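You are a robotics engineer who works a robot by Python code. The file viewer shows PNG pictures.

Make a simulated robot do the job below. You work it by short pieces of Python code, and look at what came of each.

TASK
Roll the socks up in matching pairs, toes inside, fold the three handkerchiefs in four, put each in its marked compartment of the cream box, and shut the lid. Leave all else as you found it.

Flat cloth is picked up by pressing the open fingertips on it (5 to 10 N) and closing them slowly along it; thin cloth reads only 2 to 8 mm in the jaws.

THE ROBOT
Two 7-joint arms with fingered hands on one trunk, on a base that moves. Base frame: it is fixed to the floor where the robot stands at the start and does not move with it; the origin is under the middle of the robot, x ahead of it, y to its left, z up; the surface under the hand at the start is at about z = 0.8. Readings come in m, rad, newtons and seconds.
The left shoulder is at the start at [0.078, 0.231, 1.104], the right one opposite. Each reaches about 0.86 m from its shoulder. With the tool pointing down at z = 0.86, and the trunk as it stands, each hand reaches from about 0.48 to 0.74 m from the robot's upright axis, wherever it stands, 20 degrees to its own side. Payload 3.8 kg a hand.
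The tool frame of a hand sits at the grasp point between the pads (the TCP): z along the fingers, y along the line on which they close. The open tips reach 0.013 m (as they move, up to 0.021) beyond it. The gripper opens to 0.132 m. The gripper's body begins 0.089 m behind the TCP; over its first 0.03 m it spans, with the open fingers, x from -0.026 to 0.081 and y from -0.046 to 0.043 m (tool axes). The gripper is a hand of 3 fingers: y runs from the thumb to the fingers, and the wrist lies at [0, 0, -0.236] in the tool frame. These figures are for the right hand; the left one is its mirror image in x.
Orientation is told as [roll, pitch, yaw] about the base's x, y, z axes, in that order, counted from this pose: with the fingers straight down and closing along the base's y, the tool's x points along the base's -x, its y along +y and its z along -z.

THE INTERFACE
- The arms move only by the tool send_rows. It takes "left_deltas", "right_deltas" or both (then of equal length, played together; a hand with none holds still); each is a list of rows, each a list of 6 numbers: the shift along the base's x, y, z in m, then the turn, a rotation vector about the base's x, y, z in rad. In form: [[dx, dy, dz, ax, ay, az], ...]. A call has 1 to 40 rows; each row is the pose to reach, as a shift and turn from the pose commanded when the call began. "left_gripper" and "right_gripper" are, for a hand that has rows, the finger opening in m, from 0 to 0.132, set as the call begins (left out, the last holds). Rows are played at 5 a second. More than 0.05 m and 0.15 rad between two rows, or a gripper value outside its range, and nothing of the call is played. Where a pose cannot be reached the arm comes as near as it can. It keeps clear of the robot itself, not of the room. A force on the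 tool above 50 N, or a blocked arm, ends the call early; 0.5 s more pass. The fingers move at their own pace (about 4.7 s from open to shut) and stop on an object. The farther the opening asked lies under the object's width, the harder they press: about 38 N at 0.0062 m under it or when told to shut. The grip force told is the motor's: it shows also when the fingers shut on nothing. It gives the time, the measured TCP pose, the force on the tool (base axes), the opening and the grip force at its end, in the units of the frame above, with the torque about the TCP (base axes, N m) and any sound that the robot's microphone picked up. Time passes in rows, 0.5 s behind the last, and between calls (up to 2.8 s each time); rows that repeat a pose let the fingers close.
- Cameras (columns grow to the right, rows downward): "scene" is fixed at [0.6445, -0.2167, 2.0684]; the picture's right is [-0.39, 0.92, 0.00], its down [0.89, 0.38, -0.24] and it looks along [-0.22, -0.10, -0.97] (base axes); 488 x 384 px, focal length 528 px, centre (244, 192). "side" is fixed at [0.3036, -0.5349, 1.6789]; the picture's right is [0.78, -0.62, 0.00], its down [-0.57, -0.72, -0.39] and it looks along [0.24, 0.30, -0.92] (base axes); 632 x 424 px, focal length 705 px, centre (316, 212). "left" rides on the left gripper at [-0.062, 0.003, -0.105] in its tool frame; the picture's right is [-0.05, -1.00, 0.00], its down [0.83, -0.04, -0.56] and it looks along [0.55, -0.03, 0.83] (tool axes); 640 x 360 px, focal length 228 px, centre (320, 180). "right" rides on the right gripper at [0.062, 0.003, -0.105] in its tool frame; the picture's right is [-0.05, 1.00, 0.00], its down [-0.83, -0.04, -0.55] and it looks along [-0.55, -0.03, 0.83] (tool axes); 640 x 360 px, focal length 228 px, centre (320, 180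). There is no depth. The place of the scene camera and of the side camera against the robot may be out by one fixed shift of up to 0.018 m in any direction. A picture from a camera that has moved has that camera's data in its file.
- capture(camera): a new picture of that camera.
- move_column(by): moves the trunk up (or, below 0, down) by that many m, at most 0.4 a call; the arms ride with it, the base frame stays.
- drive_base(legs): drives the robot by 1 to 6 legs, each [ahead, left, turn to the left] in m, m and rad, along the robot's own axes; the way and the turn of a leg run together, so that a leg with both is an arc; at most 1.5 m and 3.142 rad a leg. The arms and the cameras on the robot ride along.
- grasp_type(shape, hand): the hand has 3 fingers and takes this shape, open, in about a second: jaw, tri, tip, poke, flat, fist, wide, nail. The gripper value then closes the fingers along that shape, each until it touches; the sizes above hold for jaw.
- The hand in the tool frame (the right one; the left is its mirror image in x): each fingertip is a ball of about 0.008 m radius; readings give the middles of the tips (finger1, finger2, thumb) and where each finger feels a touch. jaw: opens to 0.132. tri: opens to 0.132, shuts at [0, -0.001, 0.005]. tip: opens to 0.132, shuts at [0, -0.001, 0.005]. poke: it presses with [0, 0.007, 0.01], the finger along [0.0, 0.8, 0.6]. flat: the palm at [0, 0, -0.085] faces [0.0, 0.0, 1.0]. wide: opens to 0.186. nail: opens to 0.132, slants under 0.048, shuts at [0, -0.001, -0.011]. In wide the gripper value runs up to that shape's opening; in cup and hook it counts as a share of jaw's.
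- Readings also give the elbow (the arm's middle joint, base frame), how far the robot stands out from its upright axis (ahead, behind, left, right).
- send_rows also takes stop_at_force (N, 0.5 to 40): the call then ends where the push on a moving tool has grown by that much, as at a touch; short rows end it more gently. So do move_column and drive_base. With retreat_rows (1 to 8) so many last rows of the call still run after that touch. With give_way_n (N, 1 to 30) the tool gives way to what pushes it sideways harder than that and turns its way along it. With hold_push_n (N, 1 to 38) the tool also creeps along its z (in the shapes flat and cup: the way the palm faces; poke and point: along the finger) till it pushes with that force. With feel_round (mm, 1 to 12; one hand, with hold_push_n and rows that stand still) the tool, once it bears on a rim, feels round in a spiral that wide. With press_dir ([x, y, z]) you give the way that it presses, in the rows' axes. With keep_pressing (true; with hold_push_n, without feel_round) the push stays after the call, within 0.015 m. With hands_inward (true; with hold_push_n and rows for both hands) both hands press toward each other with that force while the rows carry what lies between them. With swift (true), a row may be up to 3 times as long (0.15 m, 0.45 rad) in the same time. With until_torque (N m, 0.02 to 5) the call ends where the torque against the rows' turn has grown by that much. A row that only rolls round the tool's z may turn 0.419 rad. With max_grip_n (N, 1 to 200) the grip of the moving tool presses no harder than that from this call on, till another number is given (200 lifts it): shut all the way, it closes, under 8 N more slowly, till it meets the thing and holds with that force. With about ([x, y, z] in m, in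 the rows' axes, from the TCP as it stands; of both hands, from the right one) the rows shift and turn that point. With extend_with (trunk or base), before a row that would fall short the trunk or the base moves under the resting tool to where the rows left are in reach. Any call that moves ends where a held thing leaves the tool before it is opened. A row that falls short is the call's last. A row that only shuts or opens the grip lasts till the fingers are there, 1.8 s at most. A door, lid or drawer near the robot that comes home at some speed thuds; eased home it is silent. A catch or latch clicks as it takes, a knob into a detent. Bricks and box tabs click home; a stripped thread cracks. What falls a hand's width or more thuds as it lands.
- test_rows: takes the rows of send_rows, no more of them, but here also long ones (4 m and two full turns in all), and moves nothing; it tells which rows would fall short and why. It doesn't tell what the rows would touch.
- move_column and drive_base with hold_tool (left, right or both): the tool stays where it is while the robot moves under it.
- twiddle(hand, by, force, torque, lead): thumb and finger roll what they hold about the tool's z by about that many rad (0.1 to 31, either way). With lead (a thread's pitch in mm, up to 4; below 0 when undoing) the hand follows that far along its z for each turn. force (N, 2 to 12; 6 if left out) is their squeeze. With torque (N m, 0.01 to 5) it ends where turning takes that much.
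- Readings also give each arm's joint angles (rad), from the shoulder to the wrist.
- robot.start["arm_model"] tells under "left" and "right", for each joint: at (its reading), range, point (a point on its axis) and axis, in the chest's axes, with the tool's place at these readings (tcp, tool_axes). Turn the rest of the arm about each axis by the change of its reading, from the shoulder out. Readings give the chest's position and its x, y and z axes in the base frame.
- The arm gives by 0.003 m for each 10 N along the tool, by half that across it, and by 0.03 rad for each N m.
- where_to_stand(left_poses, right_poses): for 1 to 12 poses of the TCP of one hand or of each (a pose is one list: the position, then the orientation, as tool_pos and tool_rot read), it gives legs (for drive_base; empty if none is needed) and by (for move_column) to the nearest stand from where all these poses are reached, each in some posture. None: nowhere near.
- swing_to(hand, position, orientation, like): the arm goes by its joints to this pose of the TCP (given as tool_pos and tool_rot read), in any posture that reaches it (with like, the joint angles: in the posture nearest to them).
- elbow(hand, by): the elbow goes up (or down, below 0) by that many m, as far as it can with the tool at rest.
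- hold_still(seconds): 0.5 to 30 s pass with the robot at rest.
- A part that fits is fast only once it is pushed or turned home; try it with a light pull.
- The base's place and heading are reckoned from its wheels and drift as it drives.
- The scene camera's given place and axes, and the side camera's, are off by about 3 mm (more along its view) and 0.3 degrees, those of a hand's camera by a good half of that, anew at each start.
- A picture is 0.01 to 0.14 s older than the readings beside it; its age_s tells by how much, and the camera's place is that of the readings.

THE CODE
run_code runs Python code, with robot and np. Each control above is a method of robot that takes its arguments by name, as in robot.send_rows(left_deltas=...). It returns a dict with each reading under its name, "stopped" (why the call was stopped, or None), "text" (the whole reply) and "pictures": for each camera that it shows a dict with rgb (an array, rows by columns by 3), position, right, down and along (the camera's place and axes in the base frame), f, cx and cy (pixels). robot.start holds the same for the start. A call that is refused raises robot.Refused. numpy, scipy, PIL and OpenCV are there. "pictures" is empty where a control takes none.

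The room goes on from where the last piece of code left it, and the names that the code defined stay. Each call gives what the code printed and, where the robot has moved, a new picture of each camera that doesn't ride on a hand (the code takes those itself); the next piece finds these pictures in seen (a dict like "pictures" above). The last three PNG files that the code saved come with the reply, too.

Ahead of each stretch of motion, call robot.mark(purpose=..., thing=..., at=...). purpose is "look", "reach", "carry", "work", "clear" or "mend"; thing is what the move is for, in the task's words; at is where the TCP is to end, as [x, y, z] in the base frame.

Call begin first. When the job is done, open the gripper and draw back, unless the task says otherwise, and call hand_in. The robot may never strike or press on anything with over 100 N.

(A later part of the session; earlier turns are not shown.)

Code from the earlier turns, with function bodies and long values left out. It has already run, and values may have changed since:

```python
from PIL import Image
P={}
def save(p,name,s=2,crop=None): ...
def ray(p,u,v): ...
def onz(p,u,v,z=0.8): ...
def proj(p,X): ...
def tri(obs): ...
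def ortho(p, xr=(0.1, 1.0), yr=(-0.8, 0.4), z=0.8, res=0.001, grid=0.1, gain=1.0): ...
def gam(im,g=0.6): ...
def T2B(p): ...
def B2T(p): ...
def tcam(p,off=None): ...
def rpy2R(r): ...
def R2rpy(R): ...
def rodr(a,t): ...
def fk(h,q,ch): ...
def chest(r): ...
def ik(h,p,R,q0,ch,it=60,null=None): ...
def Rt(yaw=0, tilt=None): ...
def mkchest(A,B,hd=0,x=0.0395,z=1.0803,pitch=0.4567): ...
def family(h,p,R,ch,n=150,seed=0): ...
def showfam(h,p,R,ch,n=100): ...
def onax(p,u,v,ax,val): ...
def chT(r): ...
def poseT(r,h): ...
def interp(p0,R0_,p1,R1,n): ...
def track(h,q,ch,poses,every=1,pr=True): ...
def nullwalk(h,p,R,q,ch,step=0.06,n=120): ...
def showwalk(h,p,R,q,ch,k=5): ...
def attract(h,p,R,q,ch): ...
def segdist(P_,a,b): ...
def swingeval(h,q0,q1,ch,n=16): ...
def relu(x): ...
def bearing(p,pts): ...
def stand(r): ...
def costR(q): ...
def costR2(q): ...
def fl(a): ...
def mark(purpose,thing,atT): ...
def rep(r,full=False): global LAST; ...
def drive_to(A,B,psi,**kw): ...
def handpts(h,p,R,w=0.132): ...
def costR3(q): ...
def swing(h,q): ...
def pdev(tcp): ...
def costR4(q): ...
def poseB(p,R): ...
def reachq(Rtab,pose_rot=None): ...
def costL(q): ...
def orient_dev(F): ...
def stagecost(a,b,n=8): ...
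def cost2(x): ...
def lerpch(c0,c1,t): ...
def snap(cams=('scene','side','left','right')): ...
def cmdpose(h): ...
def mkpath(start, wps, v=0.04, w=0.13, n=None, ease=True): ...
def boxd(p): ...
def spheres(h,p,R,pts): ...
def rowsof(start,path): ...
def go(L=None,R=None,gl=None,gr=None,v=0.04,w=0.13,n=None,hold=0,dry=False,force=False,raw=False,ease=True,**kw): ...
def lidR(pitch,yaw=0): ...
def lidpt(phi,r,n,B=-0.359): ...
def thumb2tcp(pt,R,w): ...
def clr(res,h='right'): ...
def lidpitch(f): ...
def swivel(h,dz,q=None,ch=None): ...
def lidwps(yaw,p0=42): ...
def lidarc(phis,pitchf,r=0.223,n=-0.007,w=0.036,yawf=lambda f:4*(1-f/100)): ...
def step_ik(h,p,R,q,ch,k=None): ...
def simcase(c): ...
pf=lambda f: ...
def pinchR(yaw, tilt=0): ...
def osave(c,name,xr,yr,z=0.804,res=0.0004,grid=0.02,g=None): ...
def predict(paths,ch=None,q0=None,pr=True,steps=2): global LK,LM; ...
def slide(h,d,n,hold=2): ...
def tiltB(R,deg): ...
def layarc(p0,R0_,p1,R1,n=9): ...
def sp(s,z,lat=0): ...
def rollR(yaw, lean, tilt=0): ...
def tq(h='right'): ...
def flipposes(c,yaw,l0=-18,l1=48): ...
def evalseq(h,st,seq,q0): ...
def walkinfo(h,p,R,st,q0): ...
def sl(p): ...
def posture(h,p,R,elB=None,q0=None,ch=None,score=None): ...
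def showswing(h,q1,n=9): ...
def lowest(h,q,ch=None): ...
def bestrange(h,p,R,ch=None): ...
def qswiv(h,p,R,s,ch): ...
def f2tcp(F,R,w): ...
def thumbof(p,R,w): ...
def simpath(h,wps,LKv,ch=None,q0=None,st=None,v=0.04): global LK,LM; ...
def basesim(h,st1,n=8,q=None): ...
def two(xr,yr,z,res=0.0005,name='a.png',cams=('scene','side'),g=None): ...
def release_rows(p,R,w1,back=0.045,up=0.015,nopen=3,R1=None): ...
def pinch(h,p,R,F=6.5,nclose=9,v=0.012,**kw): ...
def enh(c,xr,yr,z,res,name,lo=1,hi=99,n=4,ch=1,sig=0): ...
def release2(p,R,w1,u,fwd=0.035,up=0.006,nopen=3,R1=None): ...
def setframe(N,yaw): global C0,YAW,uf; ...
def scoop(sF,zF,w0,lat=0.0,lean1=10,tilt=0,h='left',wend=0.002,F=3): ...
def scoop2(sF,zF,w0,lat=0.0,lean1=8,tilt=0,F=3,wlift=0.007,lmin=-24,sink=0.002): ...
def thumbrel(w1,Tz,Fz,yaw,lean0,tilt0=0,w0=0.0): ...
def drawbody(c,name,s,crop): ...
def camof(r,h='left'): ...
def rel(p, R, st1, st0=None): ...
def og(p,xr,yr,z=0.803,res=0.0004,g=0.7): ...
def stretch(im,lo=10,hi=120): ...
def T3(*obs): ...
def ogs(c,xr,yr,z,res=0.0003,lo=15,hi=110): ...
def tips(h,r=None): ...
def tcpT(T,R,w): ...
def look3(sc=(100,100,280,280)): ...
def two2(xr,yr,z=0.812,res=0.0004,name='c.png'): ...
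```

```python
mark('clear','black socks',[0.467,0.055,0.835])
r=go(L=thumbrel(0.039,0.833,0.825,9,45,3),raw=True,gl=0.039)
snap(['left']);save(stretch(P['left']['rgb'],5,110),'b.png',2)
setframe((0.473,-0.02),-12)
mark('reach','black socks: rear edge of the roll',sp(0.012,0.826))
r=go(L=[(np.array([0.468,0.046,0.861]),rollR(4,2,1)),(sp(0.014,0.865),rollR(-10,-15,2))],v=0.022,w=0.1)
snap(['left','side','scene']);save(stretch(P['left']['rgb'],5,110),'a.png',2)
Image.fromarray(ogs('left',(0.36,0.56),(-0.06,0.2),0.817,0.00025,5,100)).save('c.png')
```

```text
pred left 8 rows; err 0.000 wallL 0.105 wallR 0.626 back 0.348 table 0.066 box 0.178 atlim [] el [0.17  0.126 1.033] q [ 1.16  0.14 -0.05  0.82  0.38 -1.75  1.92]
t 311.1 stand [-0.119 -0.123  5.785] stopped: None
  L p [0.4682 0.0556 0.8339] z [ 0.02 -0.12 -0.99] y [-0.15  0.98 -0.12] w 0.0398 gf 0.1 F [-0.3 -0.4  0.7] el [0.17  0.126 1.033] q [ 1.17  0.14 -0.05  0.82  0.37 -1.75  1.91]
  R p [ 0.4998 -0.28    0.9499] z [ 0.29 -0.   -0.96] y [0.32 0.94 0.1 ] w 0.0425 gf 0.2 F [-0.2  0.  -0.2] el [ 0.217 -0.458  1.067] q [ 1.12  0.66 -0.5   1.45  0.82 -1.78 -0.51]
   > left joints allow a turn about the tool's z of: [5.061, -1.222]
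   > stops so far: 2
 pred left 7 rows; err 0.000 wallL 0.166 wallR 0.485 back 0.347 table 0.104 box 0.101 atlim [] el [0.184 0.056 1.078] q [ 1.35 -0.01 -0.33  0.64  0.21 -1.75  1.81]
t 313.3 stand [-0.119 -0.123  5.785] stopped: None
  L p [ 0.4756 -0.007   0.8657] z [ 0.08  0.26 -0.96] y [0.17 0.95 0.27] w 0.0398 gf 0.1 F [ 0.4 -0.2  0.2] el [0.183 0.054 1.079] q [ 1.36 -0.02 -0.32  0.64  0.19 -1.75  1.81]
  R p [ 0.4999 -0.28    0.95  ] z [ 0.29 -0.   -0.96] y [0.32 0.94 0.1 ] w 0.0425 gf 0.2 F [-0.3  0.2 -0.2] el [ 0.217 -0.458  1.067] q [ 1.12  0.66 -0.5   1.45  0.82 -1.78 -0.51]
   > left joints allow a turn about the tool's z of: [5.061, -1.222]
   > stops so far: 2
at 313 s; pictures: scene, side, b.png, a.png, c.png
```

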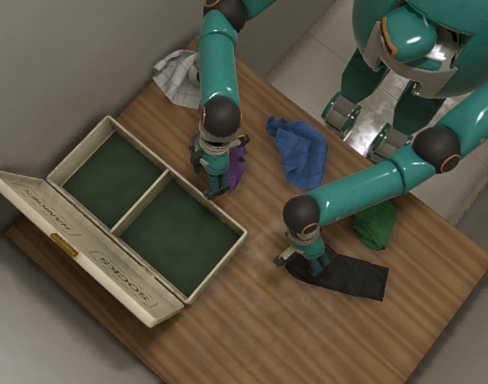

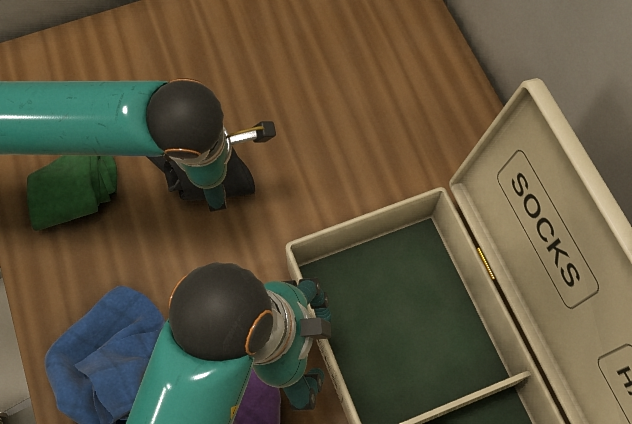

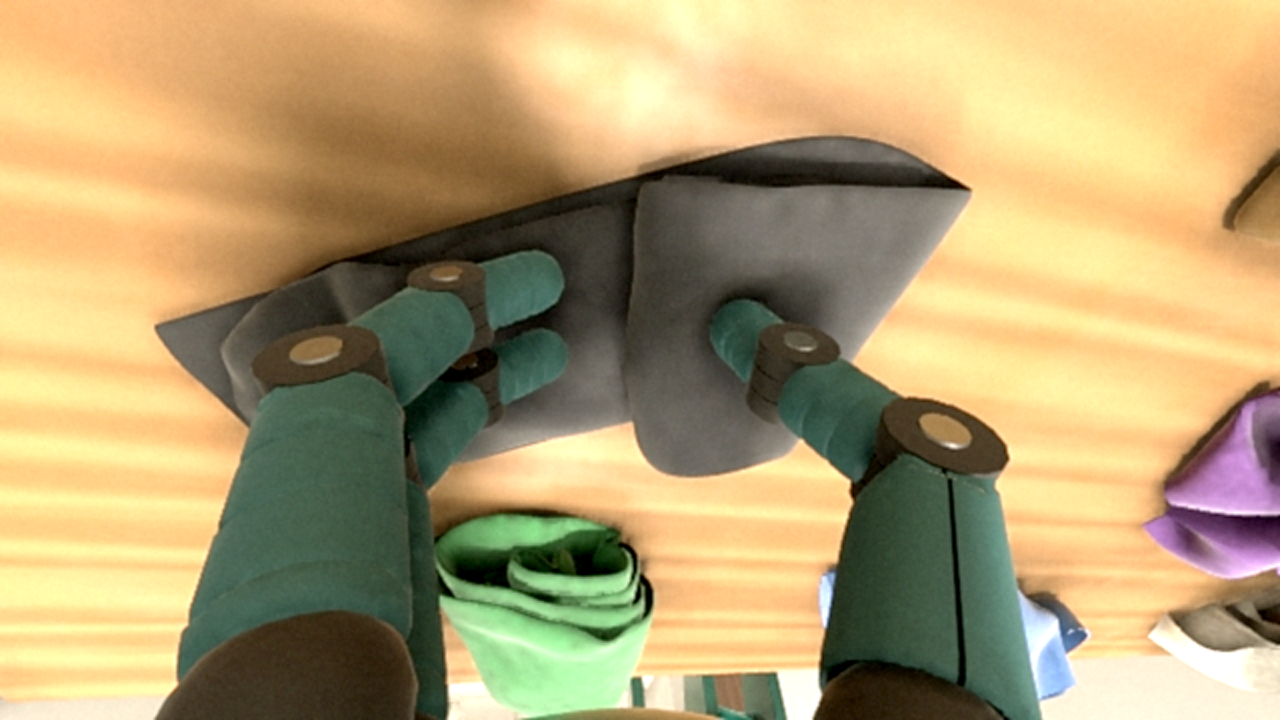

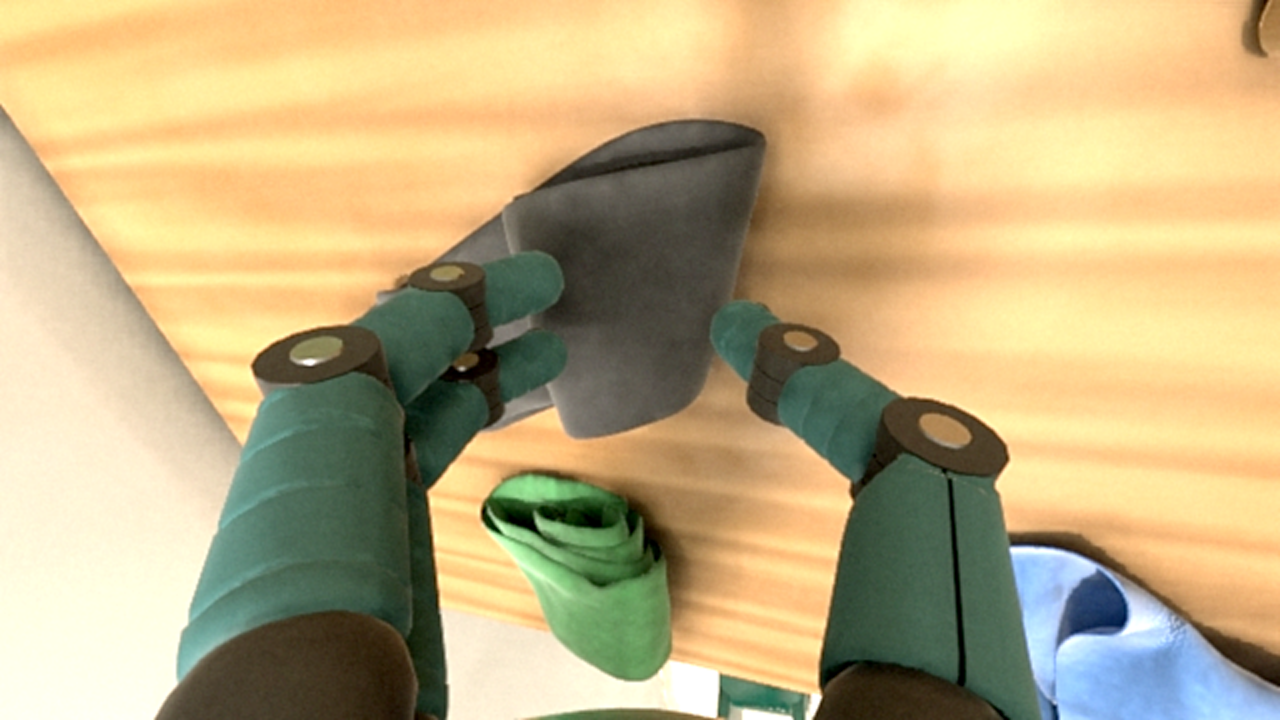

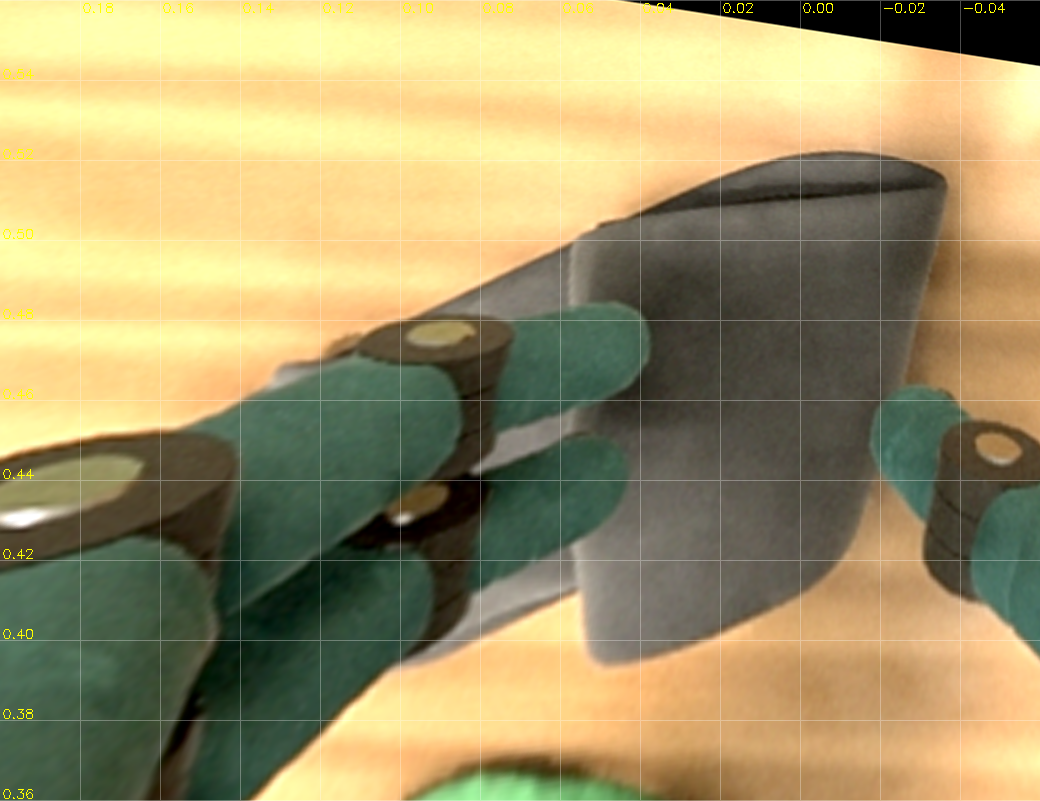

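```python
setframe((0.469,-0.0262),-13)
mark('work','black socks: fourth turn',[0.47,0.03,0.843])
r=scoop2(0.041,0.8265,0.0398,lat=0.0);print(tips('left'))
look3()
```

```text
lean0 -14.9 thumb [-0.0141 -0.    ]
 pred left 4 rows; err 0.000 wallL 0.215 wallR 0.477 back 0.348 table 0.082 box 0.075 atlim [] el [0.182 0.038 1.084] q [ 1.38 -0.06 -0.33  0.45  0.2  -1.61  1.77]
t 314.5 stand [-0.119 -0.123  5.785] stopped: None
  L p [ 0.4715 -0.0126  0.8247] z [ 0.06  0.24 -0.97] y [0.22 0.94 0.25] w 0.0398 gf 0.1 F [ 0.4 -0.2  2.4] el [0.182 0.041 1.08 ] q [ 1.37 -0.06 -0.32  0.47  0.2  -1.62  1.77]
  R p [ 0.4998 -0.28    0.95  ] z [ 0.29 -0.   -0.96] y [0.32 0.94 0.1 ] w 0.0425 gf 0.1 F [-0.5  0.2 -0.2] el [ 0.217 -0.458  1.067] q [ 1.11  0.66 -0.5   1.45  0.82 -1.78 -0.51]
   > left joints allow a turn about the tool's z of: [4.887, -1.222]
   > stops so far: 2
 pred left 2 rows; err 0.000 wallL 0.222 wallR 0.479 back 0.349 table 0.082 box 0.076 atlim [] el [0.182 0.039 1.083] q [ 1.38 -0.06 -0.32  0.46  0.2  -1.61  1.77]
t 315.2 stand [-0.119 -0.123  5.785] stopped: None
  L p [ 0.4714 -0.0129  0.8245] z [ 0.06  0.24 -0.97] y [0.22 0.94 0.25] w 0.0391 gf 0.0 F [ 0.3 -0.3  2.4] el [0.181 0.04  1.08 ] q [ 1.37 -0.06 -0.32  0.47  0.2  -1.62  1.77]
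  R p [ 0.4997 -0.28    0.9498] z [ 0.29 -0.   -0.96] y [0.32 0.94 0.1 ] w 0.0425 gf 0.1 F [-0.6  0.2 -0.1] el [ 0.217 -0.458  1.067] q [ 1.11  0.66 -0.5   1.45  0.82 -1.78 -0.51]
   > left_mean force: [0.12, -0.32, 2.39]
   > right_mean force: [-0.33, 0.23, -0.22]
   > left joints allow a turn about the tool's z of: [4.887, -1.222]
   > stops so far: 2
[-0.094  0.082 -0.009] []
F0 [0.4777 0.0146 0.8266] thumb [ 0.4654 -0.0392  0.8134]
 pred left 10 rows; err 0.000 wallL 0.195 wallR 0.456 back 0.335 table 0.075 box 0.070 atlim [] el [0.189 0.093 1.079] q [ 1.33  0.08 -0.1   0.51  0.44 -1.63  1.56]
t 317.9 stand [-0.119 -0.123  5.785] stopped: None
  L p [0.4758 0.0058 0.8318] z [-0.03 -0.13 -0.99] y [ 0.23  0.97 -0.13] w 0.0007 gf 14.4 F [0.2 0.6 1.9] el [0.19 0.09 1.08] q [ 1.34  0.08 -0.09  0.5   0.42 -1.62  1.56]
  R p [ 0.4997 -0.2801  0.9497] z [ 0.29 -0.   -0.96] y [0.32 0.94 0.1 ] w 0.0425 gf 0.0 F [-0.4  0.2 -0.3] el [ 0.217 -0.458  1.067] q [ 1.11  0.66 -0.5   1.45  0.82 -1.78 -0.51]
   > left joints allow a turn about the tool's z of: [4.712, -1.571]
   > stops so far: 2
['left_fingertips: [[-0.0119, 0.0066, 0.0069], [0.0116, 0.0058, 0.0057], [0.0, -0.0147, 0.0053]]']
at 318 s; pictures: scene, side, a.png, b.png
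```

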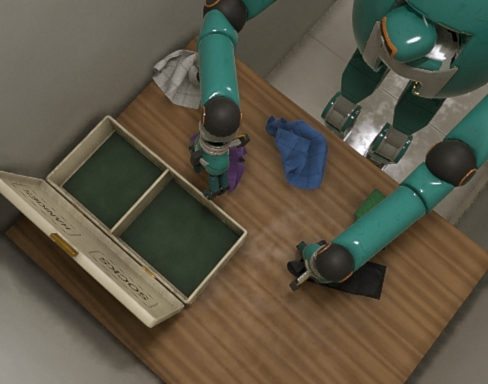

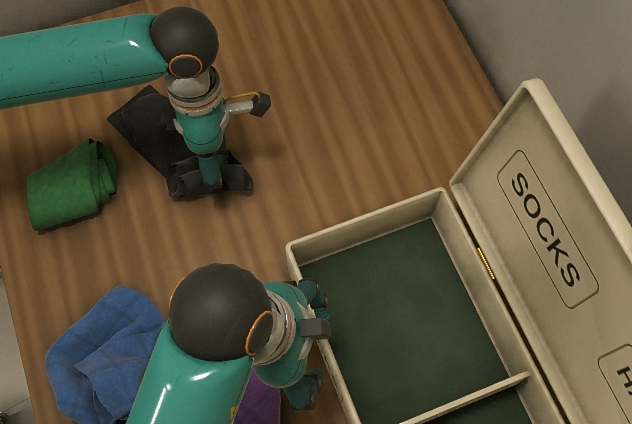

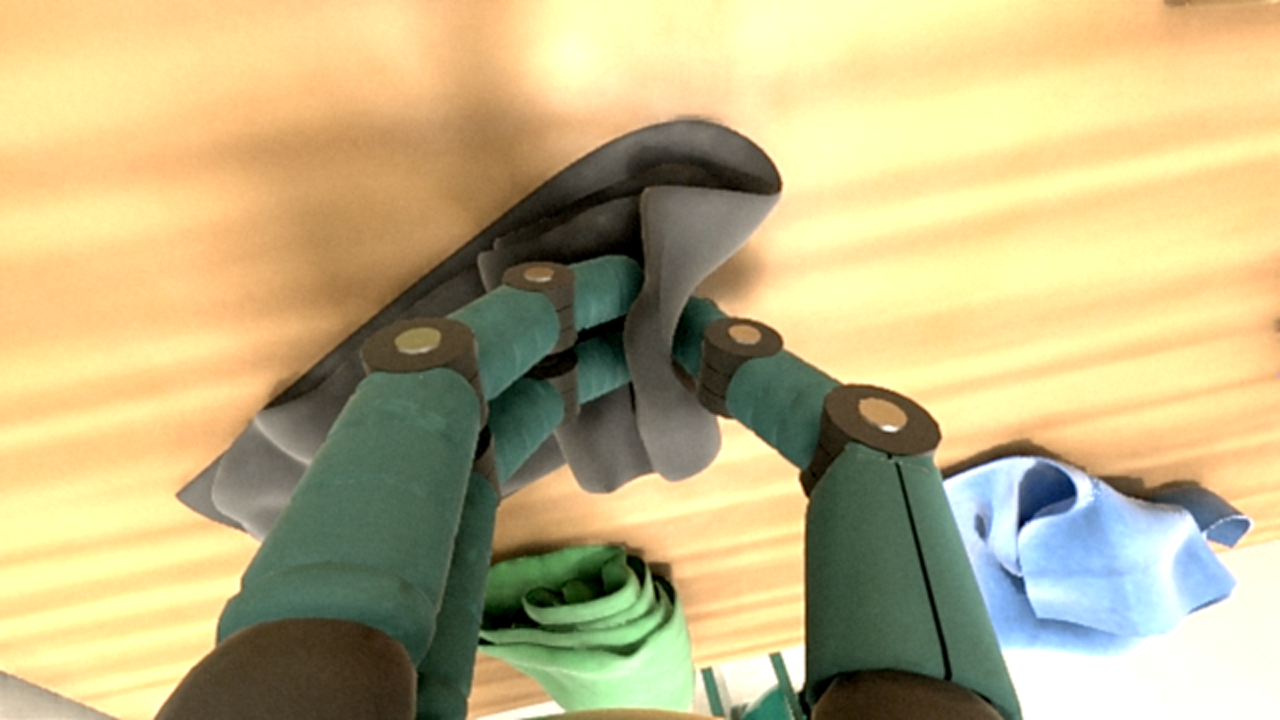

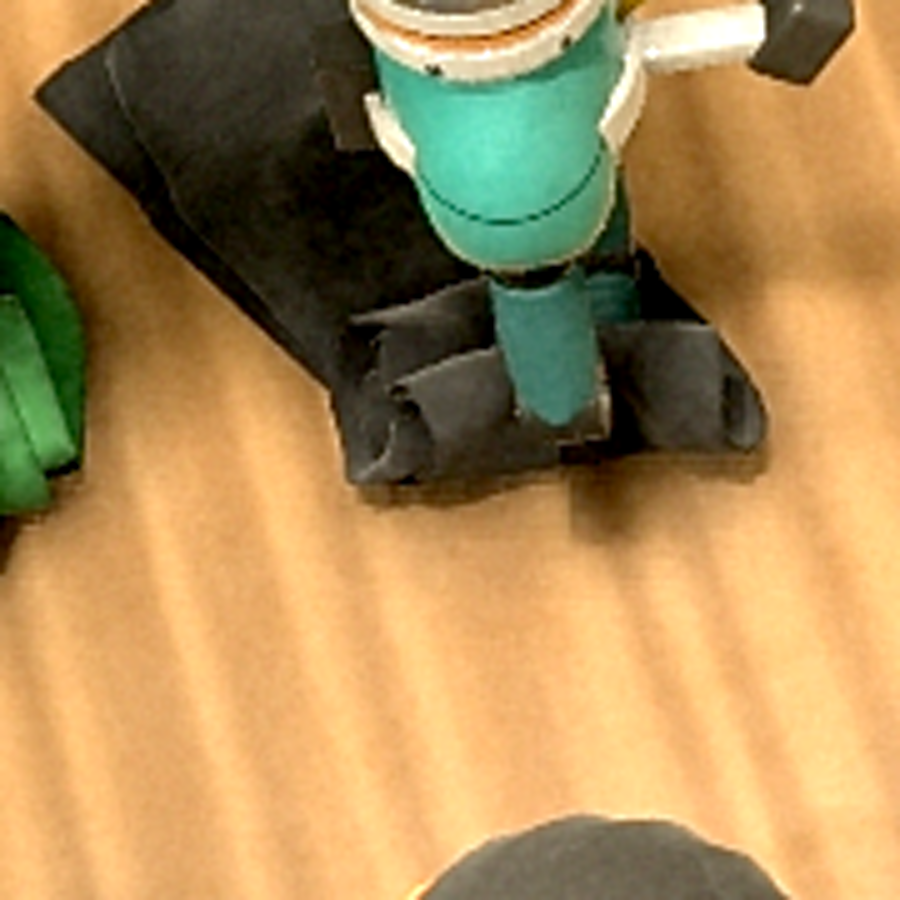

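```python
r=go(L=[(np.array([0.479,-0.008,0.860]),rollR(-9,14,2)),(np.array([0.483,-0.030,0.880]),rollR(-3,24,4)),(np.array([0.477,0.005,0.872]),rollR(6,38,4)),(np.array([0.471,0.026,0.844]),rollR(12,46,3))],v=0.017,w=0.09)
look3();two2((0.32,0.54),(-0.1,0.3))
```

```text
pred left 11 rows; err 0.000 wallL 0.116 wallR 0.572 back 0.334 table 0.071 box 0.132 atlim [] el [0.13  0.142 0.976] q [ 0.96  0.11  0.33  0.99  0.73 -1.63  1.75]
t 320.6 stand [-0.119 -0.123  5.785] stopped: None
  L p [0.4709 0.0264 0.8441] z [ 0.2  -0.69 -0.69] y [-0.14  0.68 -0.72] w 0.0003 gf 14.5 F [-1.1  0.2  0. ] el [0.129 0.142 0.976] q [ 0.96  0.1   0.34  1.    0.72 -1.63  1.74]
  R p [ 0.4998 -0.2801  0.9502] z [ 0.29 -0.   -0.96] y [0.32 0.94 0.1 ] w 0.0425 gf 0.0 F [-0.5 -0.1 -0.1] el [ 0.217 -0.458  1.067] q [ 1.12  0.66 -0.5   1.45  0.82 -1.78 -0.51]
   > left joints allow a turn about the tool's z of: [4.887, -1.745]
   > stops so far: 2
at 321 s; pictures: scene, side, a.png, b.png, c.png
```

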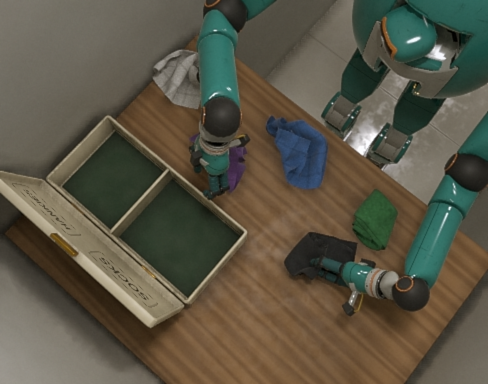

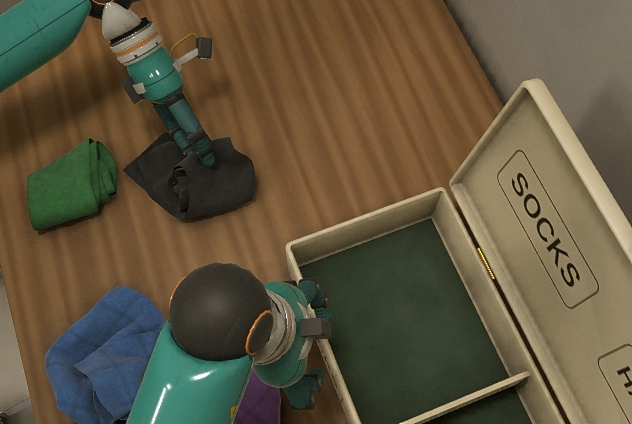

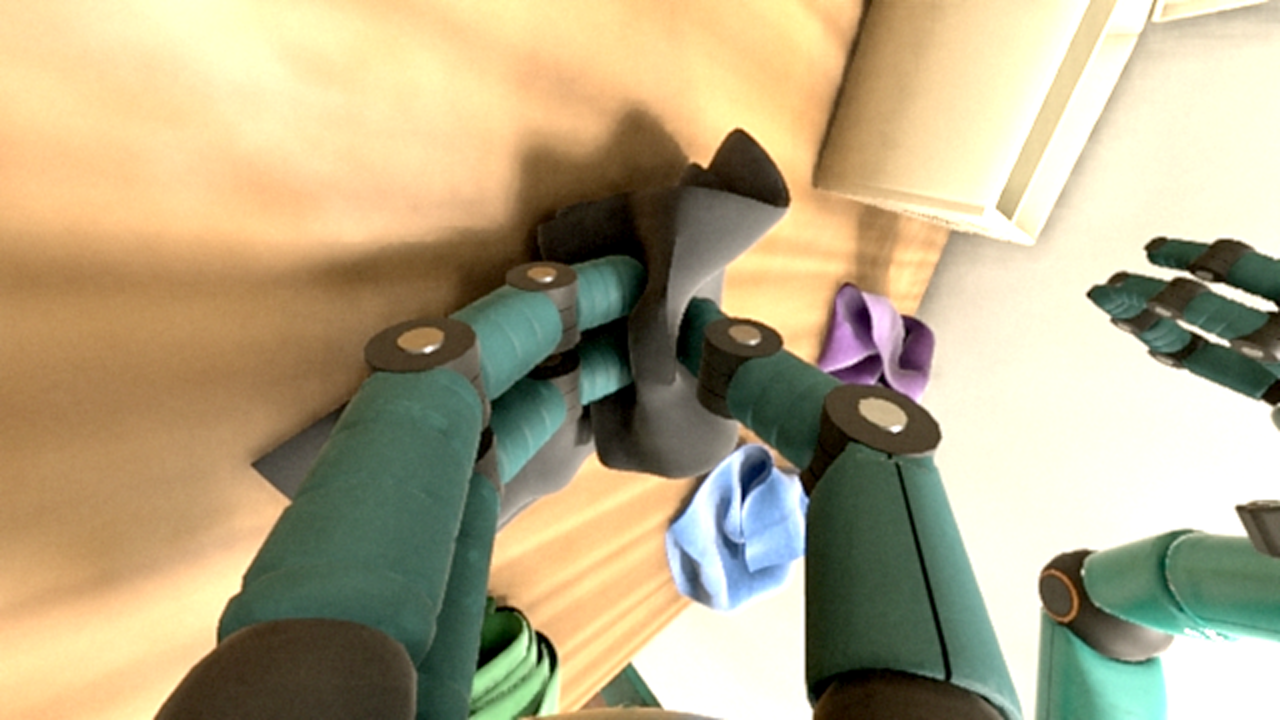

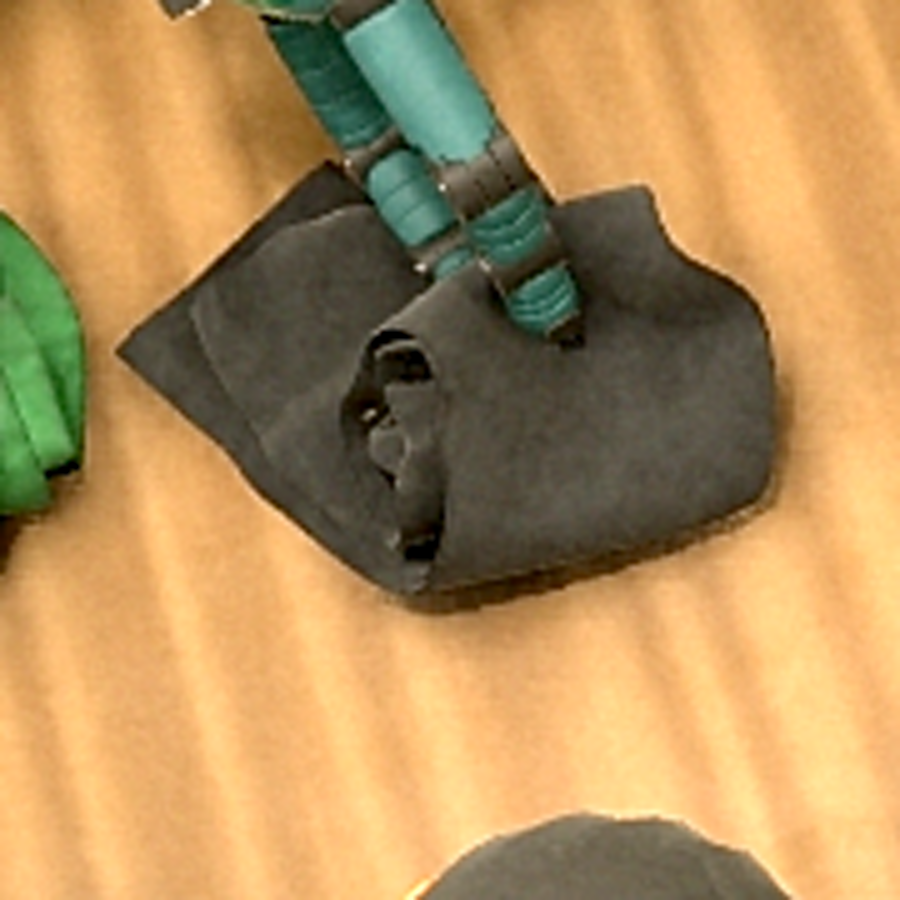

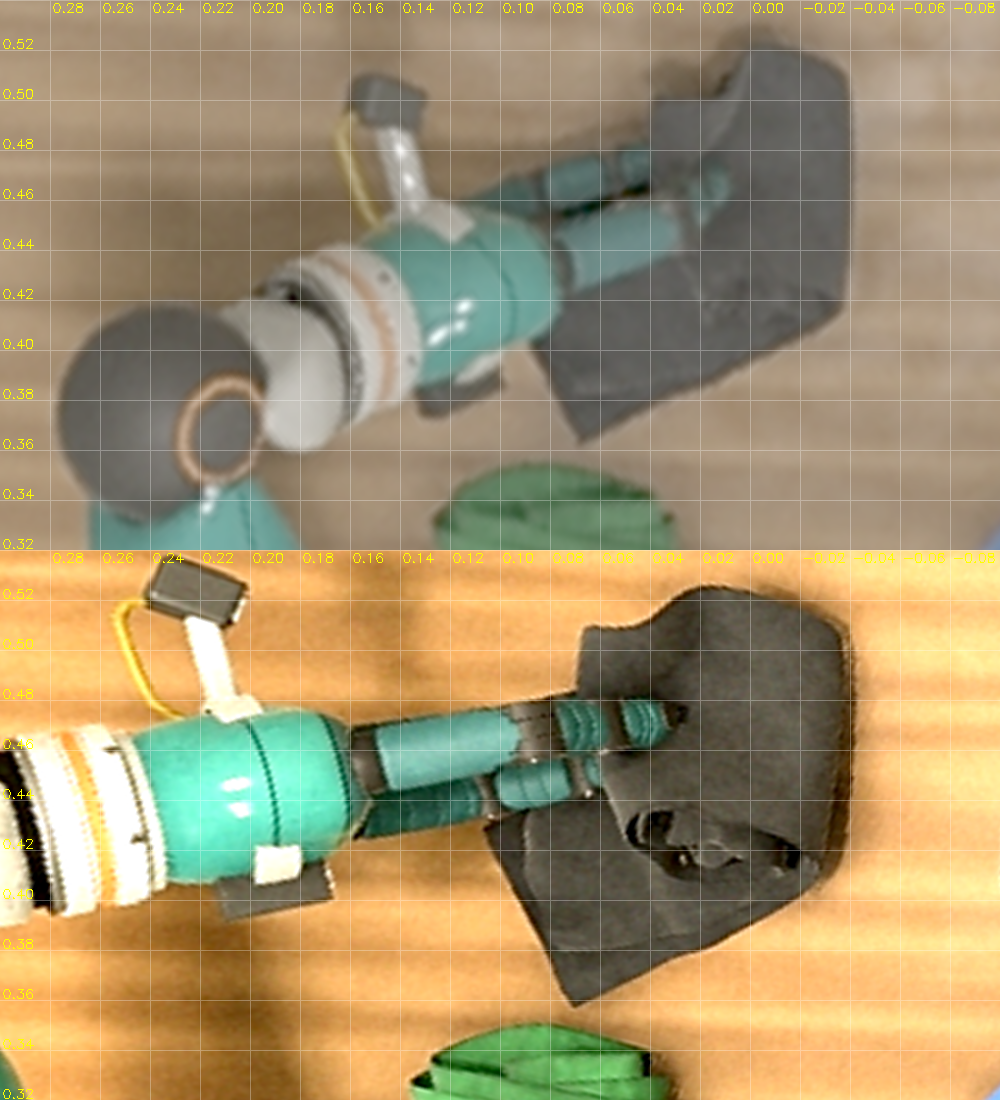

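```python
W=[(np.array([0.466,0.018,0.858]),rollR(22,42,2)),(np.array([0.449,0.026,0.854]),rollR(31,44,0)),(np.array([0.443,0.031,0.844]),rollR(34,46,0))]
r=go(L=W,v=0.012,w=0.08)
look3();two2((0.32,0.54),(-0.1,0.3))
```

```text
pred left 7 rows; err 0.000 wallL 0.121 wallR 0.643 back 0.369 table 0.071 box 0.202 atlim [] el [0.069 0.11  0.919] q [ 0.73 -0.03  0.34  1.45  0.57 -1.61  2.1 ]
t 326.6 stand [-0.119 -0.123  5.785] stopped: None
  L p [0.4428 0.031  0.8436] z [ 0.4 -0.6 -0.7] y [-0.4   0.57 -0.72] w 0.0003 gf 15.0 F [-0.3  0.   0. ] el [0.07  0.109 0.919] q [ 0.73 -0.04  0.34  1.45  0.56 -1.61  2.1 ]
  R p [ 0.4999 -0.2801  0.9499] z [ 0.29 -0.   -0.96] y [0.32 0.94 0.1 ] w 0.0425 gf 0.0 F [-0.4 -0.2 -0.2] el [ 0.217 -0.458  1.067] q [ 1.12  0.66 -0.5   1.45  0.82 -1.78 -0.51]
   > left joints allow a turn about the tool's z of: [5.585, -1.396]
   > stops so far: 2
at 327 s; pictures: scene, side, a.png, b.png, c.png
```

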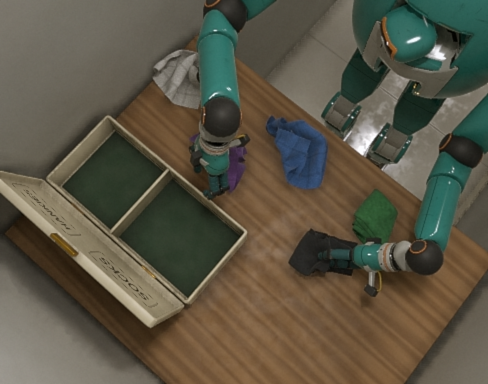

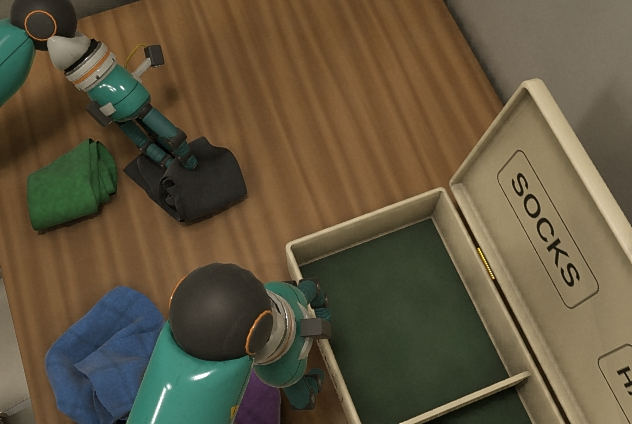

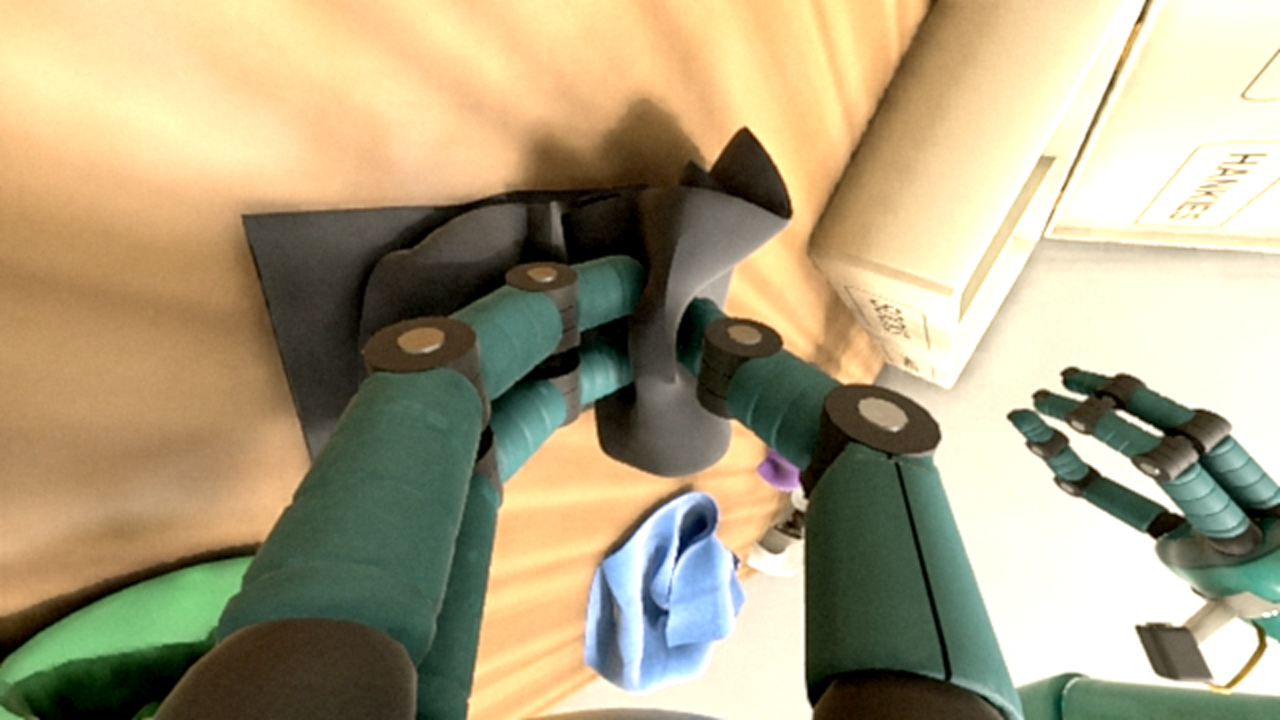

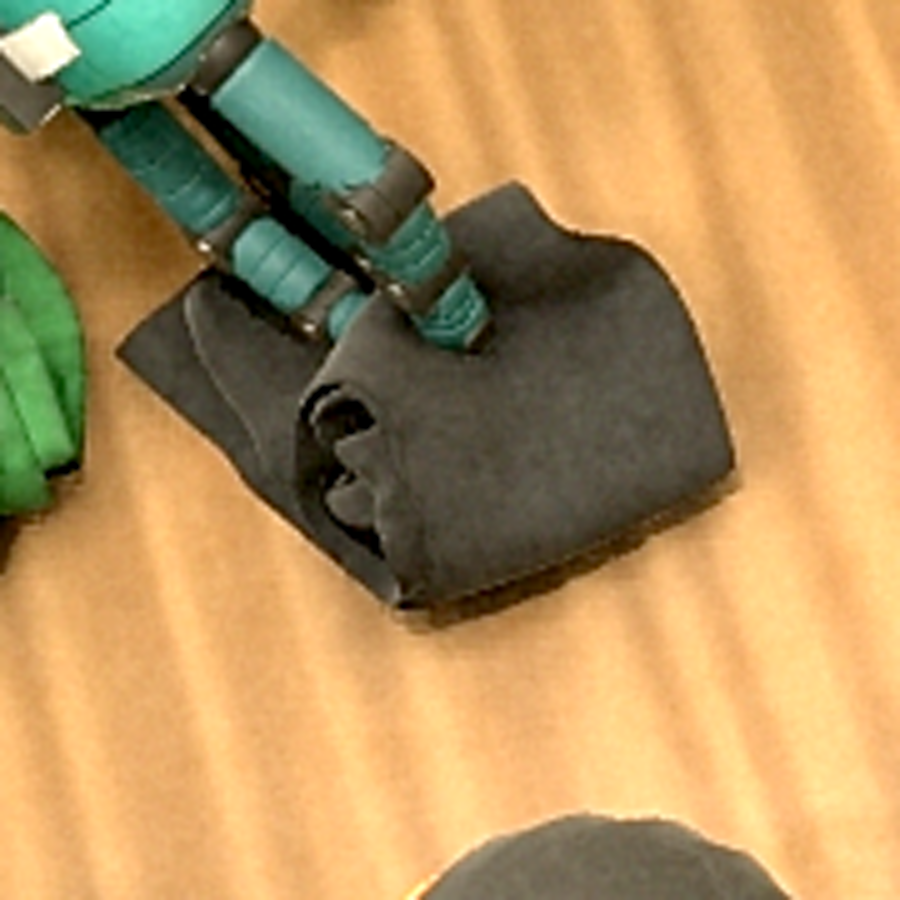

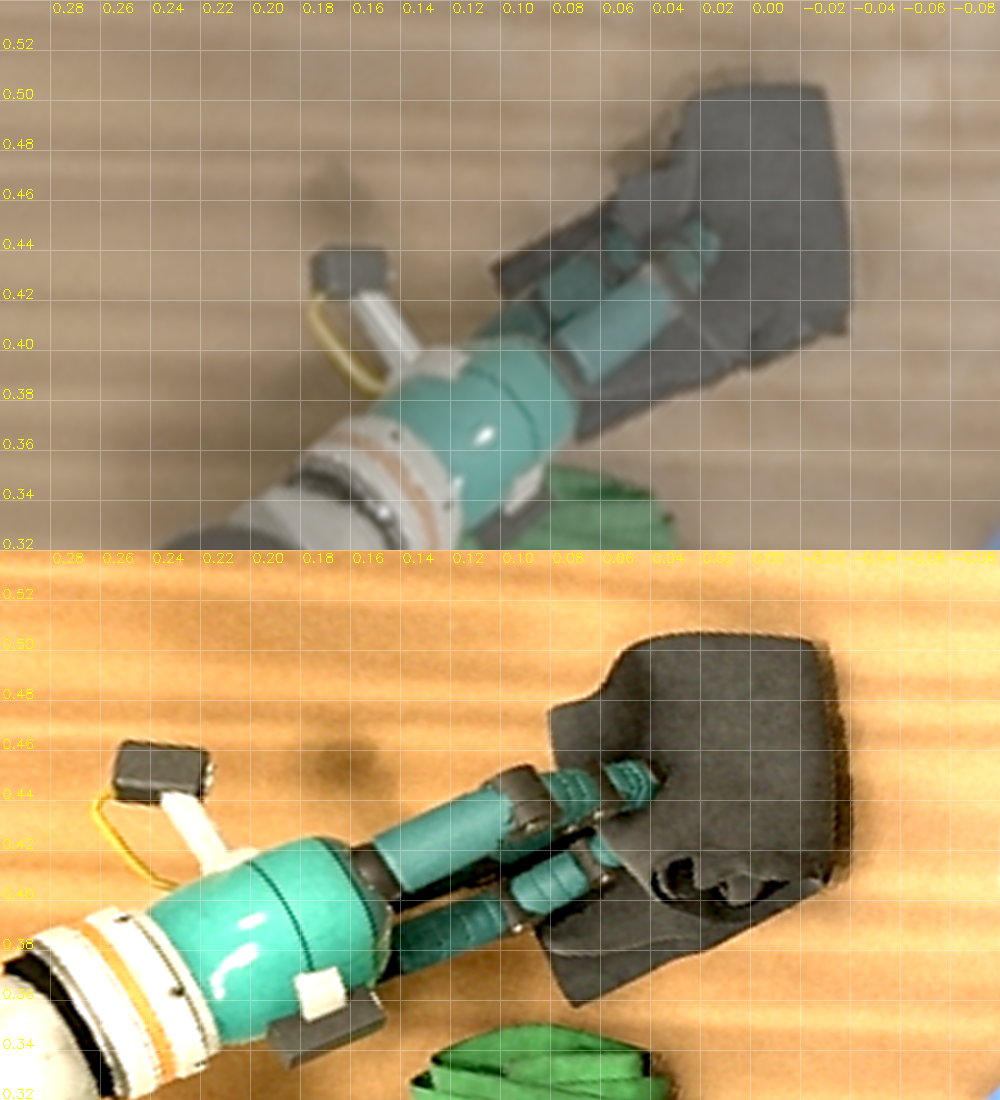

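```python
def thumbrel2(w1,Tz,Fz,yaw0,yaw1,lean0,tilt0=0,w0=0.0):
    p,R=cmdpose('left');T0=thumbof(p,R,w0);rows=[]
    n=int(np.ceil((w1-w0)/0.0056))+1;lprev=lean0
    for k in range(1,n+1):
        w_=min(w1,w0+0.0056*(k-0.3));t=k/n;z=T0[2]+(Tz-T0[2])*min(1,t*t*1.2)
        l_=max(lprev-7.3,np.degrees(np.arcsin(min(0.9,(z-Fz-0.0012)/(w_+0.017)))));l_=min(l_,lprev);lprev=l_
        z=max(z,Fz+0.0012+(w_+0.017)*np.sin(np.radians(l_)))
        Rk=rollR(yaw0+(yaw1-yaw0)*t*t,l_,tilt0*(1-t));rows.append((np.r_[T0[:2],z]-Rk@np.array([0,-w_/2-0.009,0.004]),Rk))
    return rows
mark('clear','black socks',[0.435,0.05,0.838])
r=go(L=thumbrel2(0.0425,0.837,0.831,34,22,46,0,w0=0.002),raw=True,gl=0.0425)
snap(['left']);save(stretch(P['left']['rgb'],5,110),'b.png',2)
setframe((0.458,-0.04),6)
mark('reach','black socks: rear edge of the roll',sp(0.014,0.83))
r=go(L=[(np.array([0.442,0.04,0.872]),rollR(16,2,0)),(sp(0.016,0.876),rollR(6,-17,1))],v=0.022,w=0.1)
snap(['left','side','scene']);save(stretch(P['left']['rgb'],5,110),'a.png',2)
Image.fromarray(ogs('left',(0.34,0.54),(-0.08,0.16),0.818,0.00025,5,100)).save('c.png')
```

```text
pred left 9 rows; err 0.000 wallL 0.139 wallR 0.616 back 0.384 table 0.074 box 0.180 atlim [] el [0.146 0.115 0.995] q [ 1.04  0.07 -0.    1.09  0.23 -1.89  2.16]
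   alt left elbow B range 0.111 0.128 end [0.147 0.128 0.997] ok True
t 330.1 stand [-0.119 -0.123  5.785] stopped: None
  L p [0.4372 0.0515 0.8386] z [ 0.03 -0.08 -1.  ] y [-0.37  0.93 -0.08] w 0.0435 gf 0.1 F [ 0.1 -0.4  0.2] el [0.145 0.115 0.994] q [ 1.04  0.07  0.    1.1   0.22 -1.9   2.15]
  R p [ 0.4999 -0.28    0.9498] z [ 0.29 -0.   -0.96] y [0.32 0.94 0.1 ] w 0.0425 gf 0.1 F [-0.4 -0.2 -0.3] el [ 0.217 -0.458  1.067] q [ 1.12  0.66 -0.5   1.45  0.82 -1.78 -0.51]
   > left joints allow a turn about the tool's z of: [5.585, -1.222]
   > stops so far: 2
 pred left 7 rows; err 0.000 wallL 0.176 wallR 0.457 back 0.356 table 0.109 box 0.095 atlim [] el [0.185 0.026 1.103] q [ 1.45 -0.09 -0.22  0.48  0.11 -1.79  2.08]
t 332.7 stand [-0.119 -0.123  5.785] stopped: None
  L p [ 0.4564 -0.0244  0.8759] z [-0.01  0.29 -0.96] y [-0.1   0.95  0.29] w 0.0425 gf 0.0 F [ 0.4 -0.2  0.4] el [0.185 0.026 1.103] q [ 1.45 -0.1  -0.21  0.48  0.1  -1.79  2.07]
  R p [ 0.4998 -0.2798  0.9498] z [ 0.29 -0.   -0.96] y [0.32 0.94 0.1 ] w 0.0425 gf 0.0 F [-0.4  0.1 -0.3] el [ 0.217 -0.458  1.067] q [ 1.12  0.66 -0.5   1.45  0.82 -1.78 -0.51]
   > left joints allow a turn about the tool's z of: [5.236, -1.047]
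   > stops so far: 2
at 333 s; pictures: scene, side, b.png, a.png, c.png
```

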